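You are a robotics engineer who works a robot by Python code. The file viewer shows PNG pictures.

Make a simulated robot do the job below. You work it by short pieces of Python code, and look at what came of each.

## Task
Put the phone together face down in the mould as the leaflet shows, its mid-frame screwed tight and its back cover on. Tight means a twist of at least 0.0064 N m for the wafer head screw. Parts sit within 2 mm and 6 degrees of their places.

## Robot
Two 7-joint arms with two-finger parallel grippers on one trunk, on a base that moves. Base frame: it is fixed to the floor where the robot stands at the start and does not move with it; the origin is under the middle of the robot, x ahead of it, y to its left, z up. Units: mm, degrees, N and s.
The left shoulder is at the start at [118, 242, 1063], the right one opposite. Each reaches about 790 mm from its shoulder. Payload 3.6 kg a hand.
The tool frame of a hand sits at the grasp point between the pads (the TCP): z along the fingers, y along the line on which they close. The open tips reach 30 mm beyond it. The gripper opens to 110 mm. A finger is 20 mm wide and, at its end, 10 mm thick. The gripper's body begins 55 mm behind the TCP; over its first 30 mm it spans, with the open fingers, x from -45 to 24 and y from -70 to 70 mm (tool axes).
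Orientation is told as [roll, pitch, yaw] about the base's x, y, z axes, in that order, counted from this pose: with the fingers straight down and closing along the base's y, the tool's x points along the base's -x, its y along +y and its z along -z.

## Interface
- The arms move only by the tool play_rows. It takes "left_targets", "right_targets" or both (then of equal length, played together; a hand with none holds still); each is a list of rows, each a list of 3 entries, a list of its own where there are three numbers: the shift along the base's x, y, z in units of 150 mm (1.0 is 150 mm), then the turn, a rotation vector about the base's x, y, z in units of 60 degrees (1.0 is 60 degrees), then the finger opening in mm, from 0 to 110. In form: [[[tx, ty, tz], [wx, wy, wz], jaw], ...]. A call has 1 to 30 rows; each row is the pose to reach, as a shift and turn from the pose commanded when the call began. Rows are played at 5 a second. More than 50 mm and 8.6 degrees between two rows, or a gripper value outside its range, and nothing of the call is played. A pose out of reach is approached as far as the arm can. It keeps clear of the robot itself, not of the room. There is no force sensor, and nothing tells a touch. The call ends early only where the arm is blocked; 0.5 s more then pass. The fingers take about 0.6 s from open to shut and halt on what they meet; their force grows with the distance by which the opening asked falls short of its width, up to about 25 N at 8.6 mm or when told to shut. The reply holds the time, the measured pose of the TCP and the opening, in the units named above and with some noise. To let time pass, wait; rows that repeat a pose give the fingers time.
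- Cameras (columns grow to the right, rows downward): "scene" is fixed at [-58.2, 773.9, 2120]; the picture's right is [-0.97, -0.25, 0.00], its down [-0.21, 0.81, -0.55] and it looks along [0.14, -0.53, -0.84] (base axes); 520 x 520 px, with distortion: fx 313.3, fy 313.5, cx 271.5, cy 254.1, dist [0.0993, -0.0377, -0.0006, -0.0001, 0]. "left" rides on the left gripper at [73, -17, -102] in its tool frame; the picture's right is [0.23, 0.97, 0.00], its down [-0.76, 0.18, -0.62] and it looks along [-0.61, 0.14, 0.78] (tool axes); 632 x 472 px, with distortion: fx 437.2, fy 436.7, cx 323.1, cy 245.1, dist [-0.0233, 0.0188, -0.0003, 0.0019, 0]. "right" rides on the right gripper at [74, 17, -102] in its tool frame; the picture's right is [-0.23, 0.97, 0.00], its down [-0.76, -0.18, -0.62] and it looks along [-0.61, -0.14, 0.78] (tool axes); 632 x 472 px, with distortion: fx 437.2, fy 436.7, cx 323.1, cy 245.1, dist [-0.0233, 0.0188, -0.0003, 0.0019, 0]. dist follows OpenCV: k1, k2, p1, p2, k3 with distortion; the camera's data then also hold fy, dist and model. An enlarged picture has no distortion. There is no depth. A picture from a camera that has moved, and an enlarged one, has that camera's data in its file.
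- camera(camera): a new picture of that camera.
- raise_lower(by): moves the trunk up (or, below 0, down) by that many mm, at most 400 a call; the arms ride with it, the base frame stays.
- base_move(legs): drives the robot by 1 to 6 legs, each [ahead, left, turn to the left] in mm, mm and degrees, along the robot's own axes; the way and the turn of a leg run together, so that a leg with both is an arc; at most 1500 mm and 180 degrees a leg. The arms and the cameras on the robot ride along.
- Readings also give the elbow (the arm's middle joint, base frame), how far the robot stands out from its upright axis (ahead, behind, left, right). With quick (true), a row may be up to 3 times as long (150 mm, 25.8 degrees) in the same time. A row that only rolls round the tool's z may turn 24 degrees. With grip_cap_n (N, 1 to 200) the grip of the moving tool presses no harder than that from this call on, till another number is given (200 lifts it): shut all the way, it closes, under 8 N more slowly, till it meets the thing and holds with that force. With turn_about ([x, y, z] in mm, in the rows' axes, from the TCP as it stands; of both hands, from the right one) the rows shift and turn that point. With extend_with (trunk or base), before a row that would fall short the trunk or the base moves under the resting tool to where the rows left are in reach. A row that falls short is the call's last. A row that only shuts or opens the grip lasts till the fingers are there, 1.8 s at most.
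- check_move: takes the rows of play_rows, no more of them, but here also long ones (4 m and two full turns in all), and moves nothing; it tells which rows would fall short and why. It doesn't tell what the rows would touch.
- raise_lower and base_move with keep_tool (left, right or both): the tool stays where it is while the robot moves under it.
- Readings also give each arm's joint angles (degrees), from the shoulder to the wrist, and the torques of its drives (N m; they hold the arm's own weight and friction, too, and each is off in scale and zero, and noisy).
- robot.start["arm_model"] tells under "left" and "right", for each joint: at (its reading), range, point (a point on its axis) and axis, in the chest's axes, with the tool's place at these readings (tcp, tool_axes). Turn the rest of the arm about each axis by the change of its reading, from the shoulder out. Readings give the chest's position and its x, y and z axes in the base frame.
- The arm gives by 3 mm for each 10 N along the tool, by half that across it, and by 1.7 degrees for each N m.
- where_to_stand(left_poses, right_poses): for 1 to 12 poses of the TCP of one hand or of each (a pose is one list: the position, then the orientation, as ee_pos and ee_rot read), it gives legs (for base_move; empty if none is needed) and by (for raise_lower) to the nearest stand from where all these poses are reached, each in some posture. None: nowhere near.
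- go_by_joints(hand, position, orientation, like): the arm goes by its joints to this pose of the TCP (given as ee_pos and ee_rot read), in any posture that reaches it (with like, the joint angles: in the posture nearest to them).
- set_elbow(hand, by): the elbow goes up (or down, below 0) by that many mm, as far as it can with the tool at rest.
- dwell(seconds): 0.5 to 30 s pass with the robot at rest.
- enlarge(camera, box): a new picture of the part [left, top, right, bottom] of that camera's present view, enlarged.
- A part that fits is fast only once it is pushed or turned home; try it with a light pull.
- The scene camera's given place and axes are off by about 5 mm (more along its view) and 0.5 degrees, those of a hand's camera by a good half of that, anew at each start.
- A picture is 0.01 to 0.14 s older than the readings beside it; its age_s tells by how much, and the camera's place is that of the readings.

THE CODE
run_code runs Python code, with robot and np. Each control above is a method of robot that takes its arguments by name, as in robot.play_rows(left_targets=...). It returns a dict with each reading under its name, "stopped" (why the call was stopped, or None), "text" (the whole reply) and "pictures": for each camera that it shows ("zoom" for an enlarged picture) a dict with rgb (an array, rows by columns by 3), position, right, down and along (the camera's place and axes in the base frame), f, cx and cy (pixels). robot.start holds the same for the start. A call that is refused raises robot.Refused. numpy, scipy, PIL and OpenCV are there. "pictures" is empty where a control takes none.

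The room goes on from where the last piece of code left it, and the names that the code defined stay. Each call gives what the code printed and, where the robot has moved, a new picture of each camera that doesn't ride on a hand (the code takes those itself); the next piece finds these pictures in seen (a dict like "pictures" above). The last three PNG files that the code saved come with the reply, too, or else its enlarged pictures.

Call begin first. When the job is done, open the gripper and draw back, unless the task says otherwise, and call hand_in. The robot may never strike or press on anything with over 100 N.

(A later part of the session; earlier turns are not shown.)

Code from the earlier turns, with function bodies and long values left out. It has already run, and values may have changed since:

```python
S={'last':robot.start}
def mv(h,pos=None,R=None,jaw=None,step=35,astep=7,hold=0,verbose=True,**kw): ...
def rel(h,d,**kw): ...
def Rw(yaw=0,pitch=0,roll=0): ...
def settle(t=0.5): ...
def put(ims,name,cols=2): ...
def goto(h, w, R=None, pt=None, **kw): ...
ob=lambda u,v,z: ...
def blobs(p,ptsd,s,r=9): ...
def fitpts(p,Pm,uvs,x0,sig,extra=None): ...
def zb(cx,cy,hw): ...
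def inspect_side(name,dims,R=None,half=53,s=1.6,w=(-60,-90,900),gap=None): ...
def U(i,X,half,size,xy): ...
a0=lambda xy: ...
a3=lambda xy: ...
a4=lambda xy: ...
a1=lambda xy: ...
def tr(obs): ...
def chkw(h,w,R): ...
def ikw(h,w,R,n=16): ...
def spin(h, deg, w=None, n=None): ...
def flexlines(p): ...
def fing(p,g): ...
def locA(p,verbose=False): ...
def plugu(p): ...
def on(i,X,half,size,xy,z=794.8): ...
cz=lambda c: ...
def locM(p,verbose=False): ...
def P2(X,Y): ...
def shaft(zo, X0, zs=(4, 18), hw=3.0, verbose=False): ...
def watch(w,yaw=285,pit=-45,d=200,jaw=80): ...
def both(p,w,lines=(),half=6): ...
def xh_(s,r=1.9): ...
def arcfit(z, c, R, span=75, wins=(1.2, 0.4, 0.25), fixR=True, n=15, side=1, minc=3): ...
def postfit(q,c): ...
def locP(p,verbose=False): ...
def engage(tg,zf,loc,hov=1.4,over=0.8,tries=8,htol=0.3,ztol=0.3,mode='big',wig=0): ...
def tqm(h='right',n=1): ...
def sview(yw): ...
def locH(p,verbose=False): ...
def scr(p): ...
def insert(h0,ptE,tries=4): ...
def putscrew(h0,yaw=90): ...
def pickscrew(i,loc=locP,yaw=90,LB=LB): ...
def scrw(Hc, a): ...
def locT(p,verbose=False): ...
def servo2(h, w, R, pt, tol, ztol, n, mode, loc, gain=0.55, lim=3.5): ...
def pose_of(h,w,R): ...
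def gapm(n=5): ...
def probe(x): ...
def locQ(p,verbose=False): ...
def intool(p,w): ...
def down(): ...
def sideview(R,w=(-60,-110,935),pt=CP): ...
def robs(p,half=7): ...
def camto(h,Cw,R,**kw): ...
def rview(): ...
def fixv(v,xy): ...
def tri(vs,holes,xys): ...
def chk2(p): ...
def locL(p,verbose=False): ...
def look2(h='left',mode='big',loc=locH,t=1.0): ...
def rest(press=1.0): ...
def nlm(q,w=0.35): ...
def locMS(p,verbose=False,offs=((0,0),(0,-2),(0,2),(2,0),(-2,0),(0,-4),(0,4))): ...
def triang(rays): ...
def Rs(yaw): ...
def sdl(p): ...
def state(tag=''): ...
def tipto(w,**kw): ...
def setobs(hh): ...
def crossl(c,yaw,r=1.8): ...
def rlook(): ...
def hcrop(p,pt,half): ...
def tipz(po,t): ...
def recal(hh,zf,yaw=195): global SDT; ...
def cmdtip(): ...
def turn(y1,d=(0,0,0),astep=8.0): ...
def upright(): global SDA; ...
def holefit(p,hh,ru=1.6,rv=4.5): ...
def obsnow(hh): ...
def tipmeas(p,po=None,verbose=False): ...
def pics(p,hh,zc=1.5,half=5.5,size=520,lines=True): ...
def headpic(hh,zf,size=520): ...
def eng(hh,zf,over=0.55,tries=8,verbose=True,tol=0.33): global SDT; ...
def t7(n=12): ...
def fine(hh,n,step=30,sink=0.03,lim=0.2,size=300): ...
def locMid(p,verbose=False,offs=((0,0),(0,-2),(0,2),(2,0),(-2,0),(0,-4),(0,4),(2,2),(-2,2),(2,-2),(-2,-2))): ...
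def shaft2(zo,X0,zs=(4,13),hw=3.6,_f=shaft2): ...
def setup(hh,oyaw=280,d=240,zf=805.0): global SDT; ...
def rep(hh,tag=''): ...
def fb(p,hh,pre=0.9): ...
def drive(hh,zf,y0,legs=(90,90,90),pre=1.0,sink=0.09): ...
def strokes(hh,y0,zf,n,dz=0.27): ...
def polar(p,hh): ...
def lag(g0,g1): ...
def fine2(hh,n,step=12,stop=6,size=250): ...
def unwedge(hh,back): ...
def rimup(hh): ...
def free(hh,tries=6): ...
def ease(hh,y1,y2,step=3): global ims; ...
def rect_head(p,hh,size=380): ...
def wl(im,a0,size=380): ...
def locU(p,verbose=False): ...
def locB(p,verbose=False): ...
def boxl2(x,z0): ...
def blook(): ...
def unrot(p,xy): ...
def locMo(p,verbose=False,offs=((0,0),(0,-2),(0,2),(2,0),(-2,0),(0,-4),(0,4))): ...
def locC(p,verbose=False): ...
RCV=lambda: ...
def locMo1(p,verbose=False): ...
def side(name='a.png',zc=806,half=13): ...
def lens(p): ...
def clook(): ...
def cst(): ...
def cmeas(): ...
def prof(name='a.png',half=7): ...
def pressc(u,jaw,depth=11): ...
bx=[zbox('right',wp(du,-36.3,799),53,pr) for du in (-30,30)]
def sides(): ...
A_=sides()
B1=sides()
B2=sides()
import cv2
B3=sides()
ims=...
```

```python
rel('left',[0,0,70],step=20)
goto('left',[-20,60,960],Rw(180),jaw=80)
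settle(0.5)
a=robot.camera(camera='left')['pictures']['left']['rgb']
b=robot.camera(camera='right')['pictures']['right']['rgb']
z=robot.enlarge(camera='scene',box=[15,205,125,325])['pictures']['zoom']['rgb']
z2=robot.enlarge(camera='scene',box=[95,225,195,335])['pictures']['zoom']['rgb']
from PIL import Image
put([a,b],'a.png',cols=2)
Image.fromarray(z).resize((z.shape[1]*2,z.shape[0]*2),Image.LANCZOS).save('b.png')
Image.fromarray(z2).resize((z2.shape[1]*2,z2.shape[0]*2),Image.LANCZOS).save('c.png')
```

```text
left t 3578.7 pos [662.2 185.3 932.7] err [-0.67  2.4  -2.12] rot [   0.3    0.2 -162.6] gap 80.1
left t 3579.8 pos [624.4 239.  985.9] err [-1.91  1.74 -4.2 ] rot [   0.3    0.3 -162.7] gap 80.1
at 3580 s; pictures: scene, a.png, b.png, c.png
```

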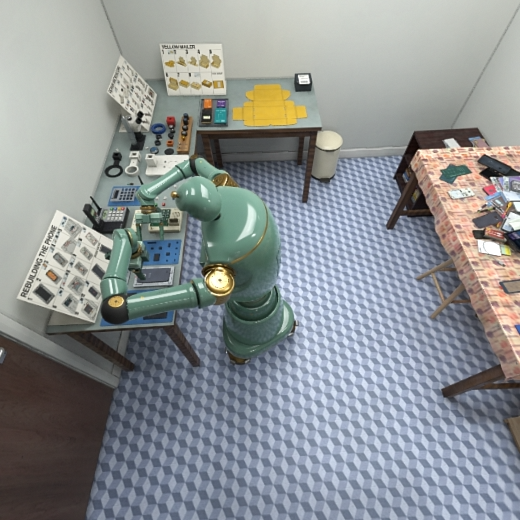

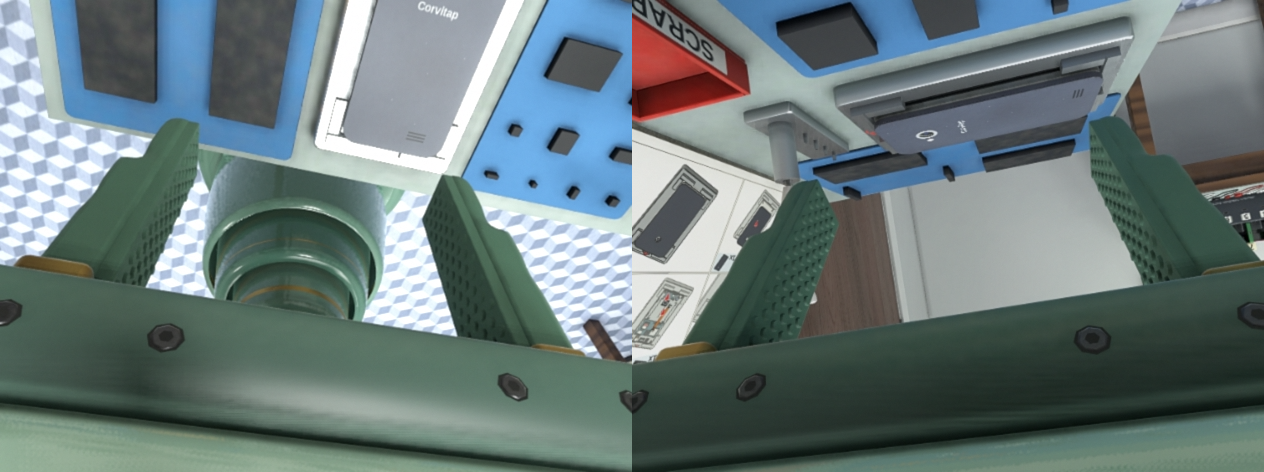

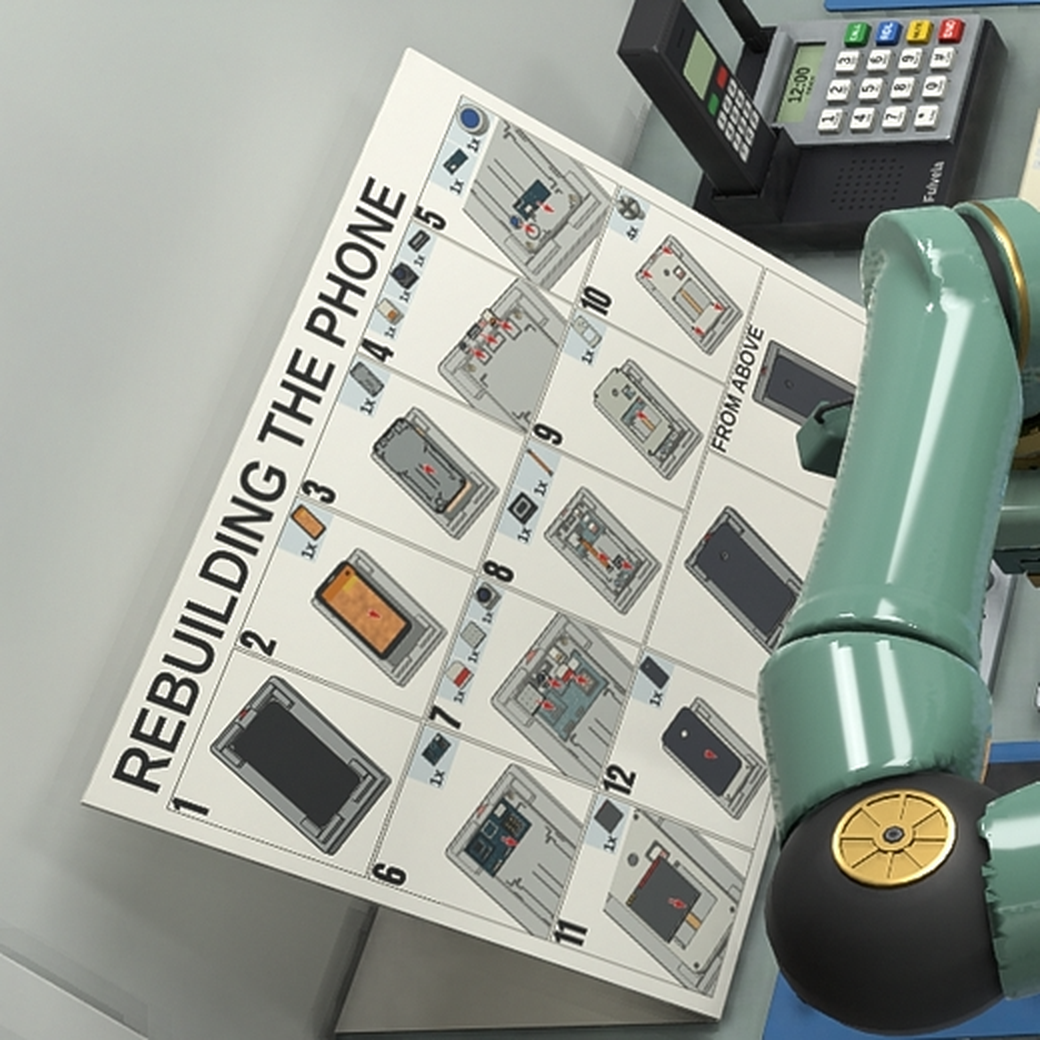

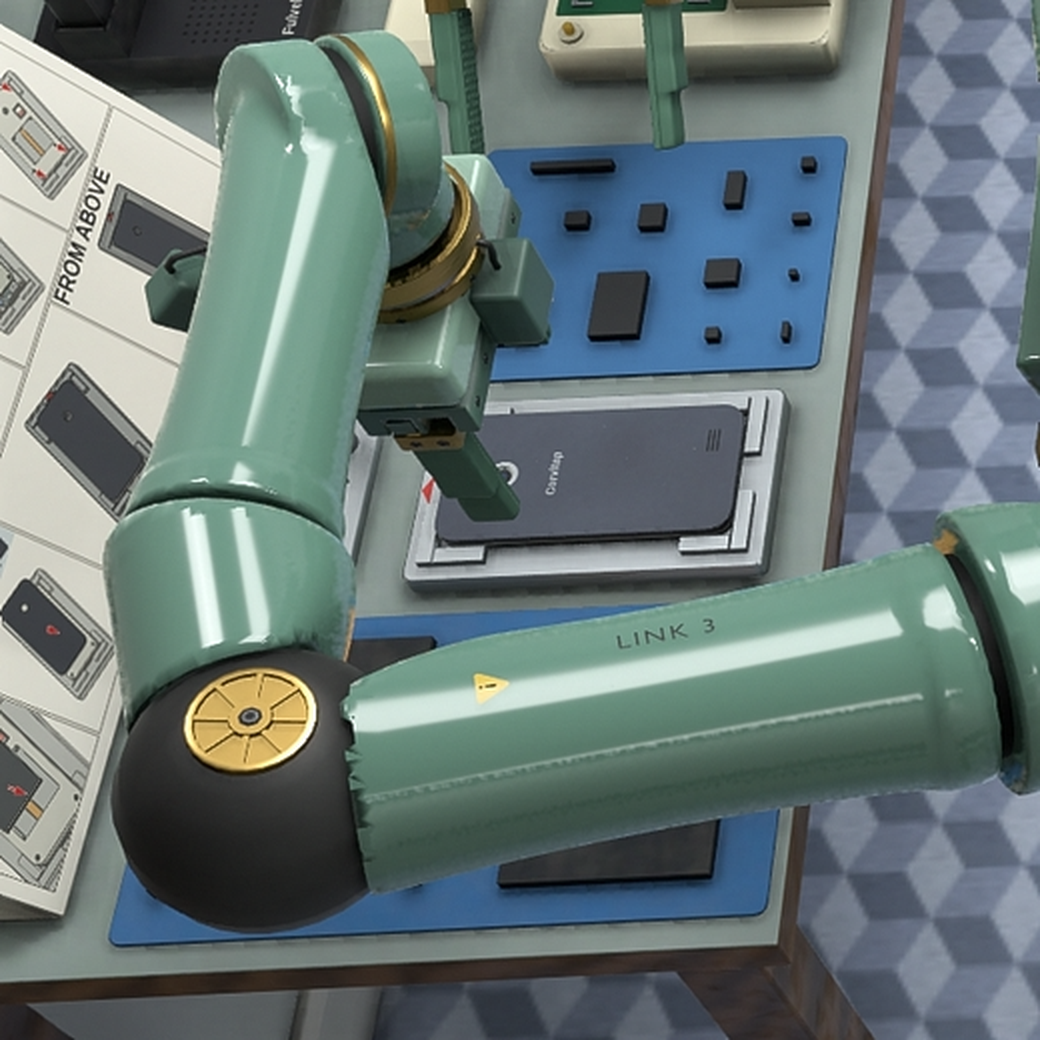

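```python
import os,glob
print(os.getcwd(), sorted(glob.glob('*.png'),key=os.path.getmtime)[:80])
print([k for k in S.keys()][:200])
z=robot.enlarge(camera='scene',box=[30,255,80,305])['pictures']['zoom']['rgb']
z=np.ascontiguousarray(np.rot90(z,-1))
Image.fromarray(z).resize((z.shape[1]*2,z.shape[0]*2),Image.LANCZOS).save('b.png')
s=robot.start['pictures']['scene']['rgb'][225:335,95:195]
Image.fromarray(s).resize((800,880),Image.BICUBIC).save('c.png')
```

```text
/workdir/runs/start0 ['z.png', 'a.png', 'b.png', 'c.png']
['last', 'stop', 'pleft', 'pright', 'po', 'pc', 'pcs', 'z2', 'pg', 'ip', 'zl', 'side0', 'zl2', 'vq', 'pl0', 'pl1', 'v3', 'zz', 'hh', 'zc', 'strip', 'poref', 'heads', 'prr']
at 3580 s; pictures: b.png, c.png
```

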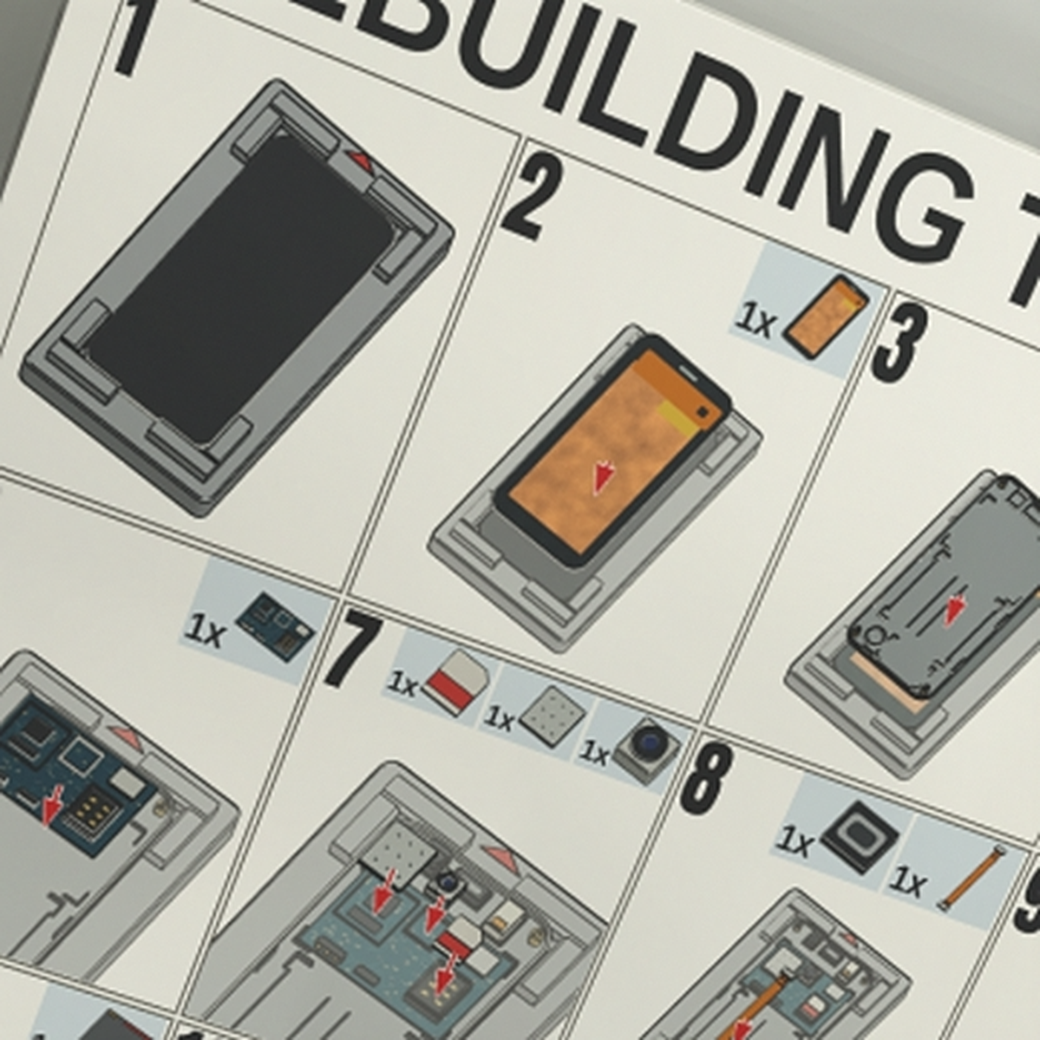

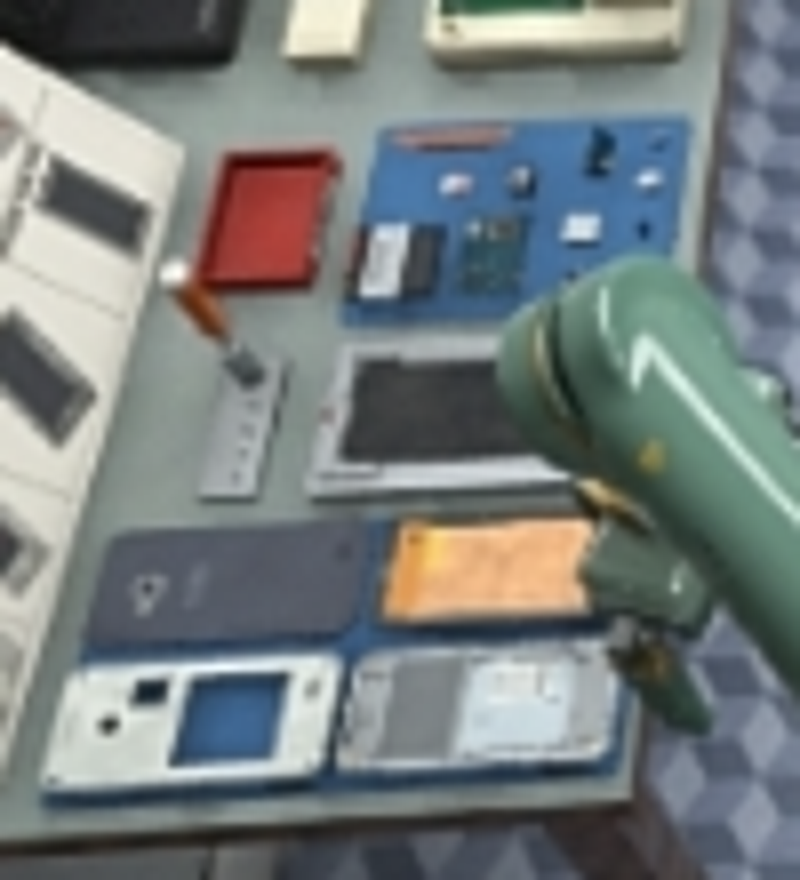

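```python
rel('right',[0,0,80],step=20)
goto('right',[-20,-230,980],jaw=90)
goto('left',[-80,190,980],Rw(180),jaw=90)
settle(1.0)
z2=robot.enlarge(camera='scene',box=[85,225,195,335])['pictures']['zoom']['rgb']
Image.fromarray(z2).resize((z2.shape[1]*2,z2.shape[0]*2),Image.LANCZOS).save('c.png')
b=robot.camera(camera='right')['pictures']['right']['rgb']
Image.fromarray(np.ascontiguousarray(b[::-1,::-1])).save('b.png')
```

```text
right t 3581.5 pos [725.1  27.4 974.4] err [-1.91  4.97  3.3 ] rot [ -0.1 -47.7 107.3] gap 90.5
right t 3582.6 pos [ 716.2  -59.7 1004.1] err [-1.94  1.34  2.95] rot [ -0.3 -47.8 107.4] gap 90.5
left t 3584.0 pos [ 528.8  344.9 1003.5] err [-1.88  1.08 -6.6 ] rot [   0.5    0.3 -162.6] gap 90.2
at 3585 s; pictures: scene, c.png, b.png
```

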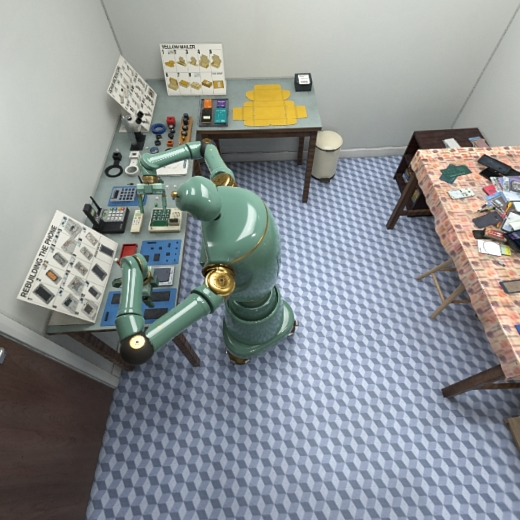

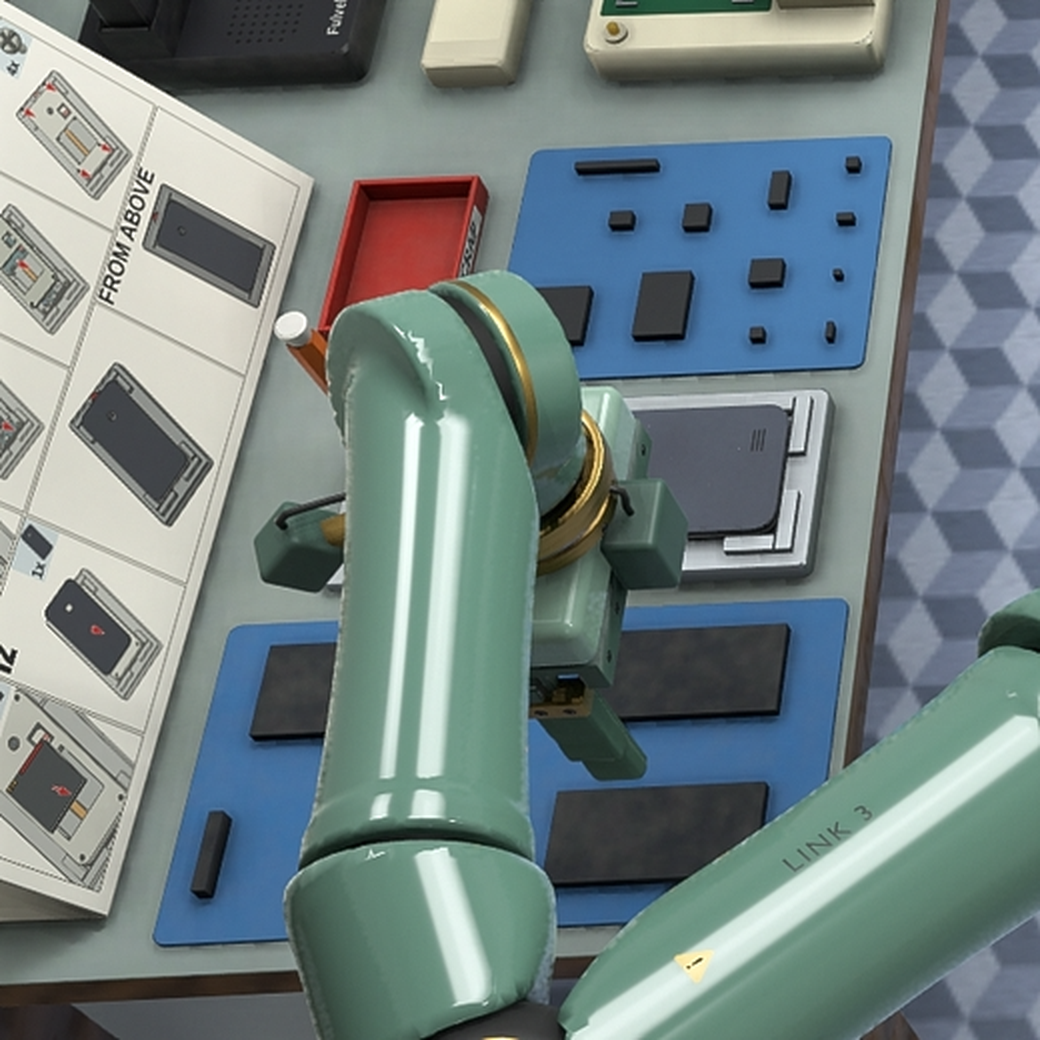

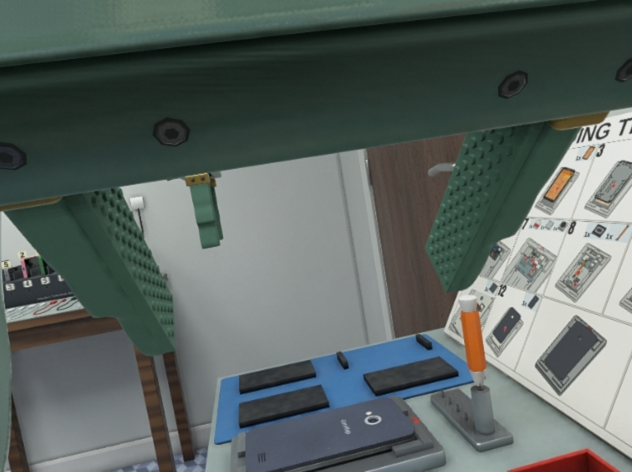

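Request:
hand_in()

```text
Handed in.
```

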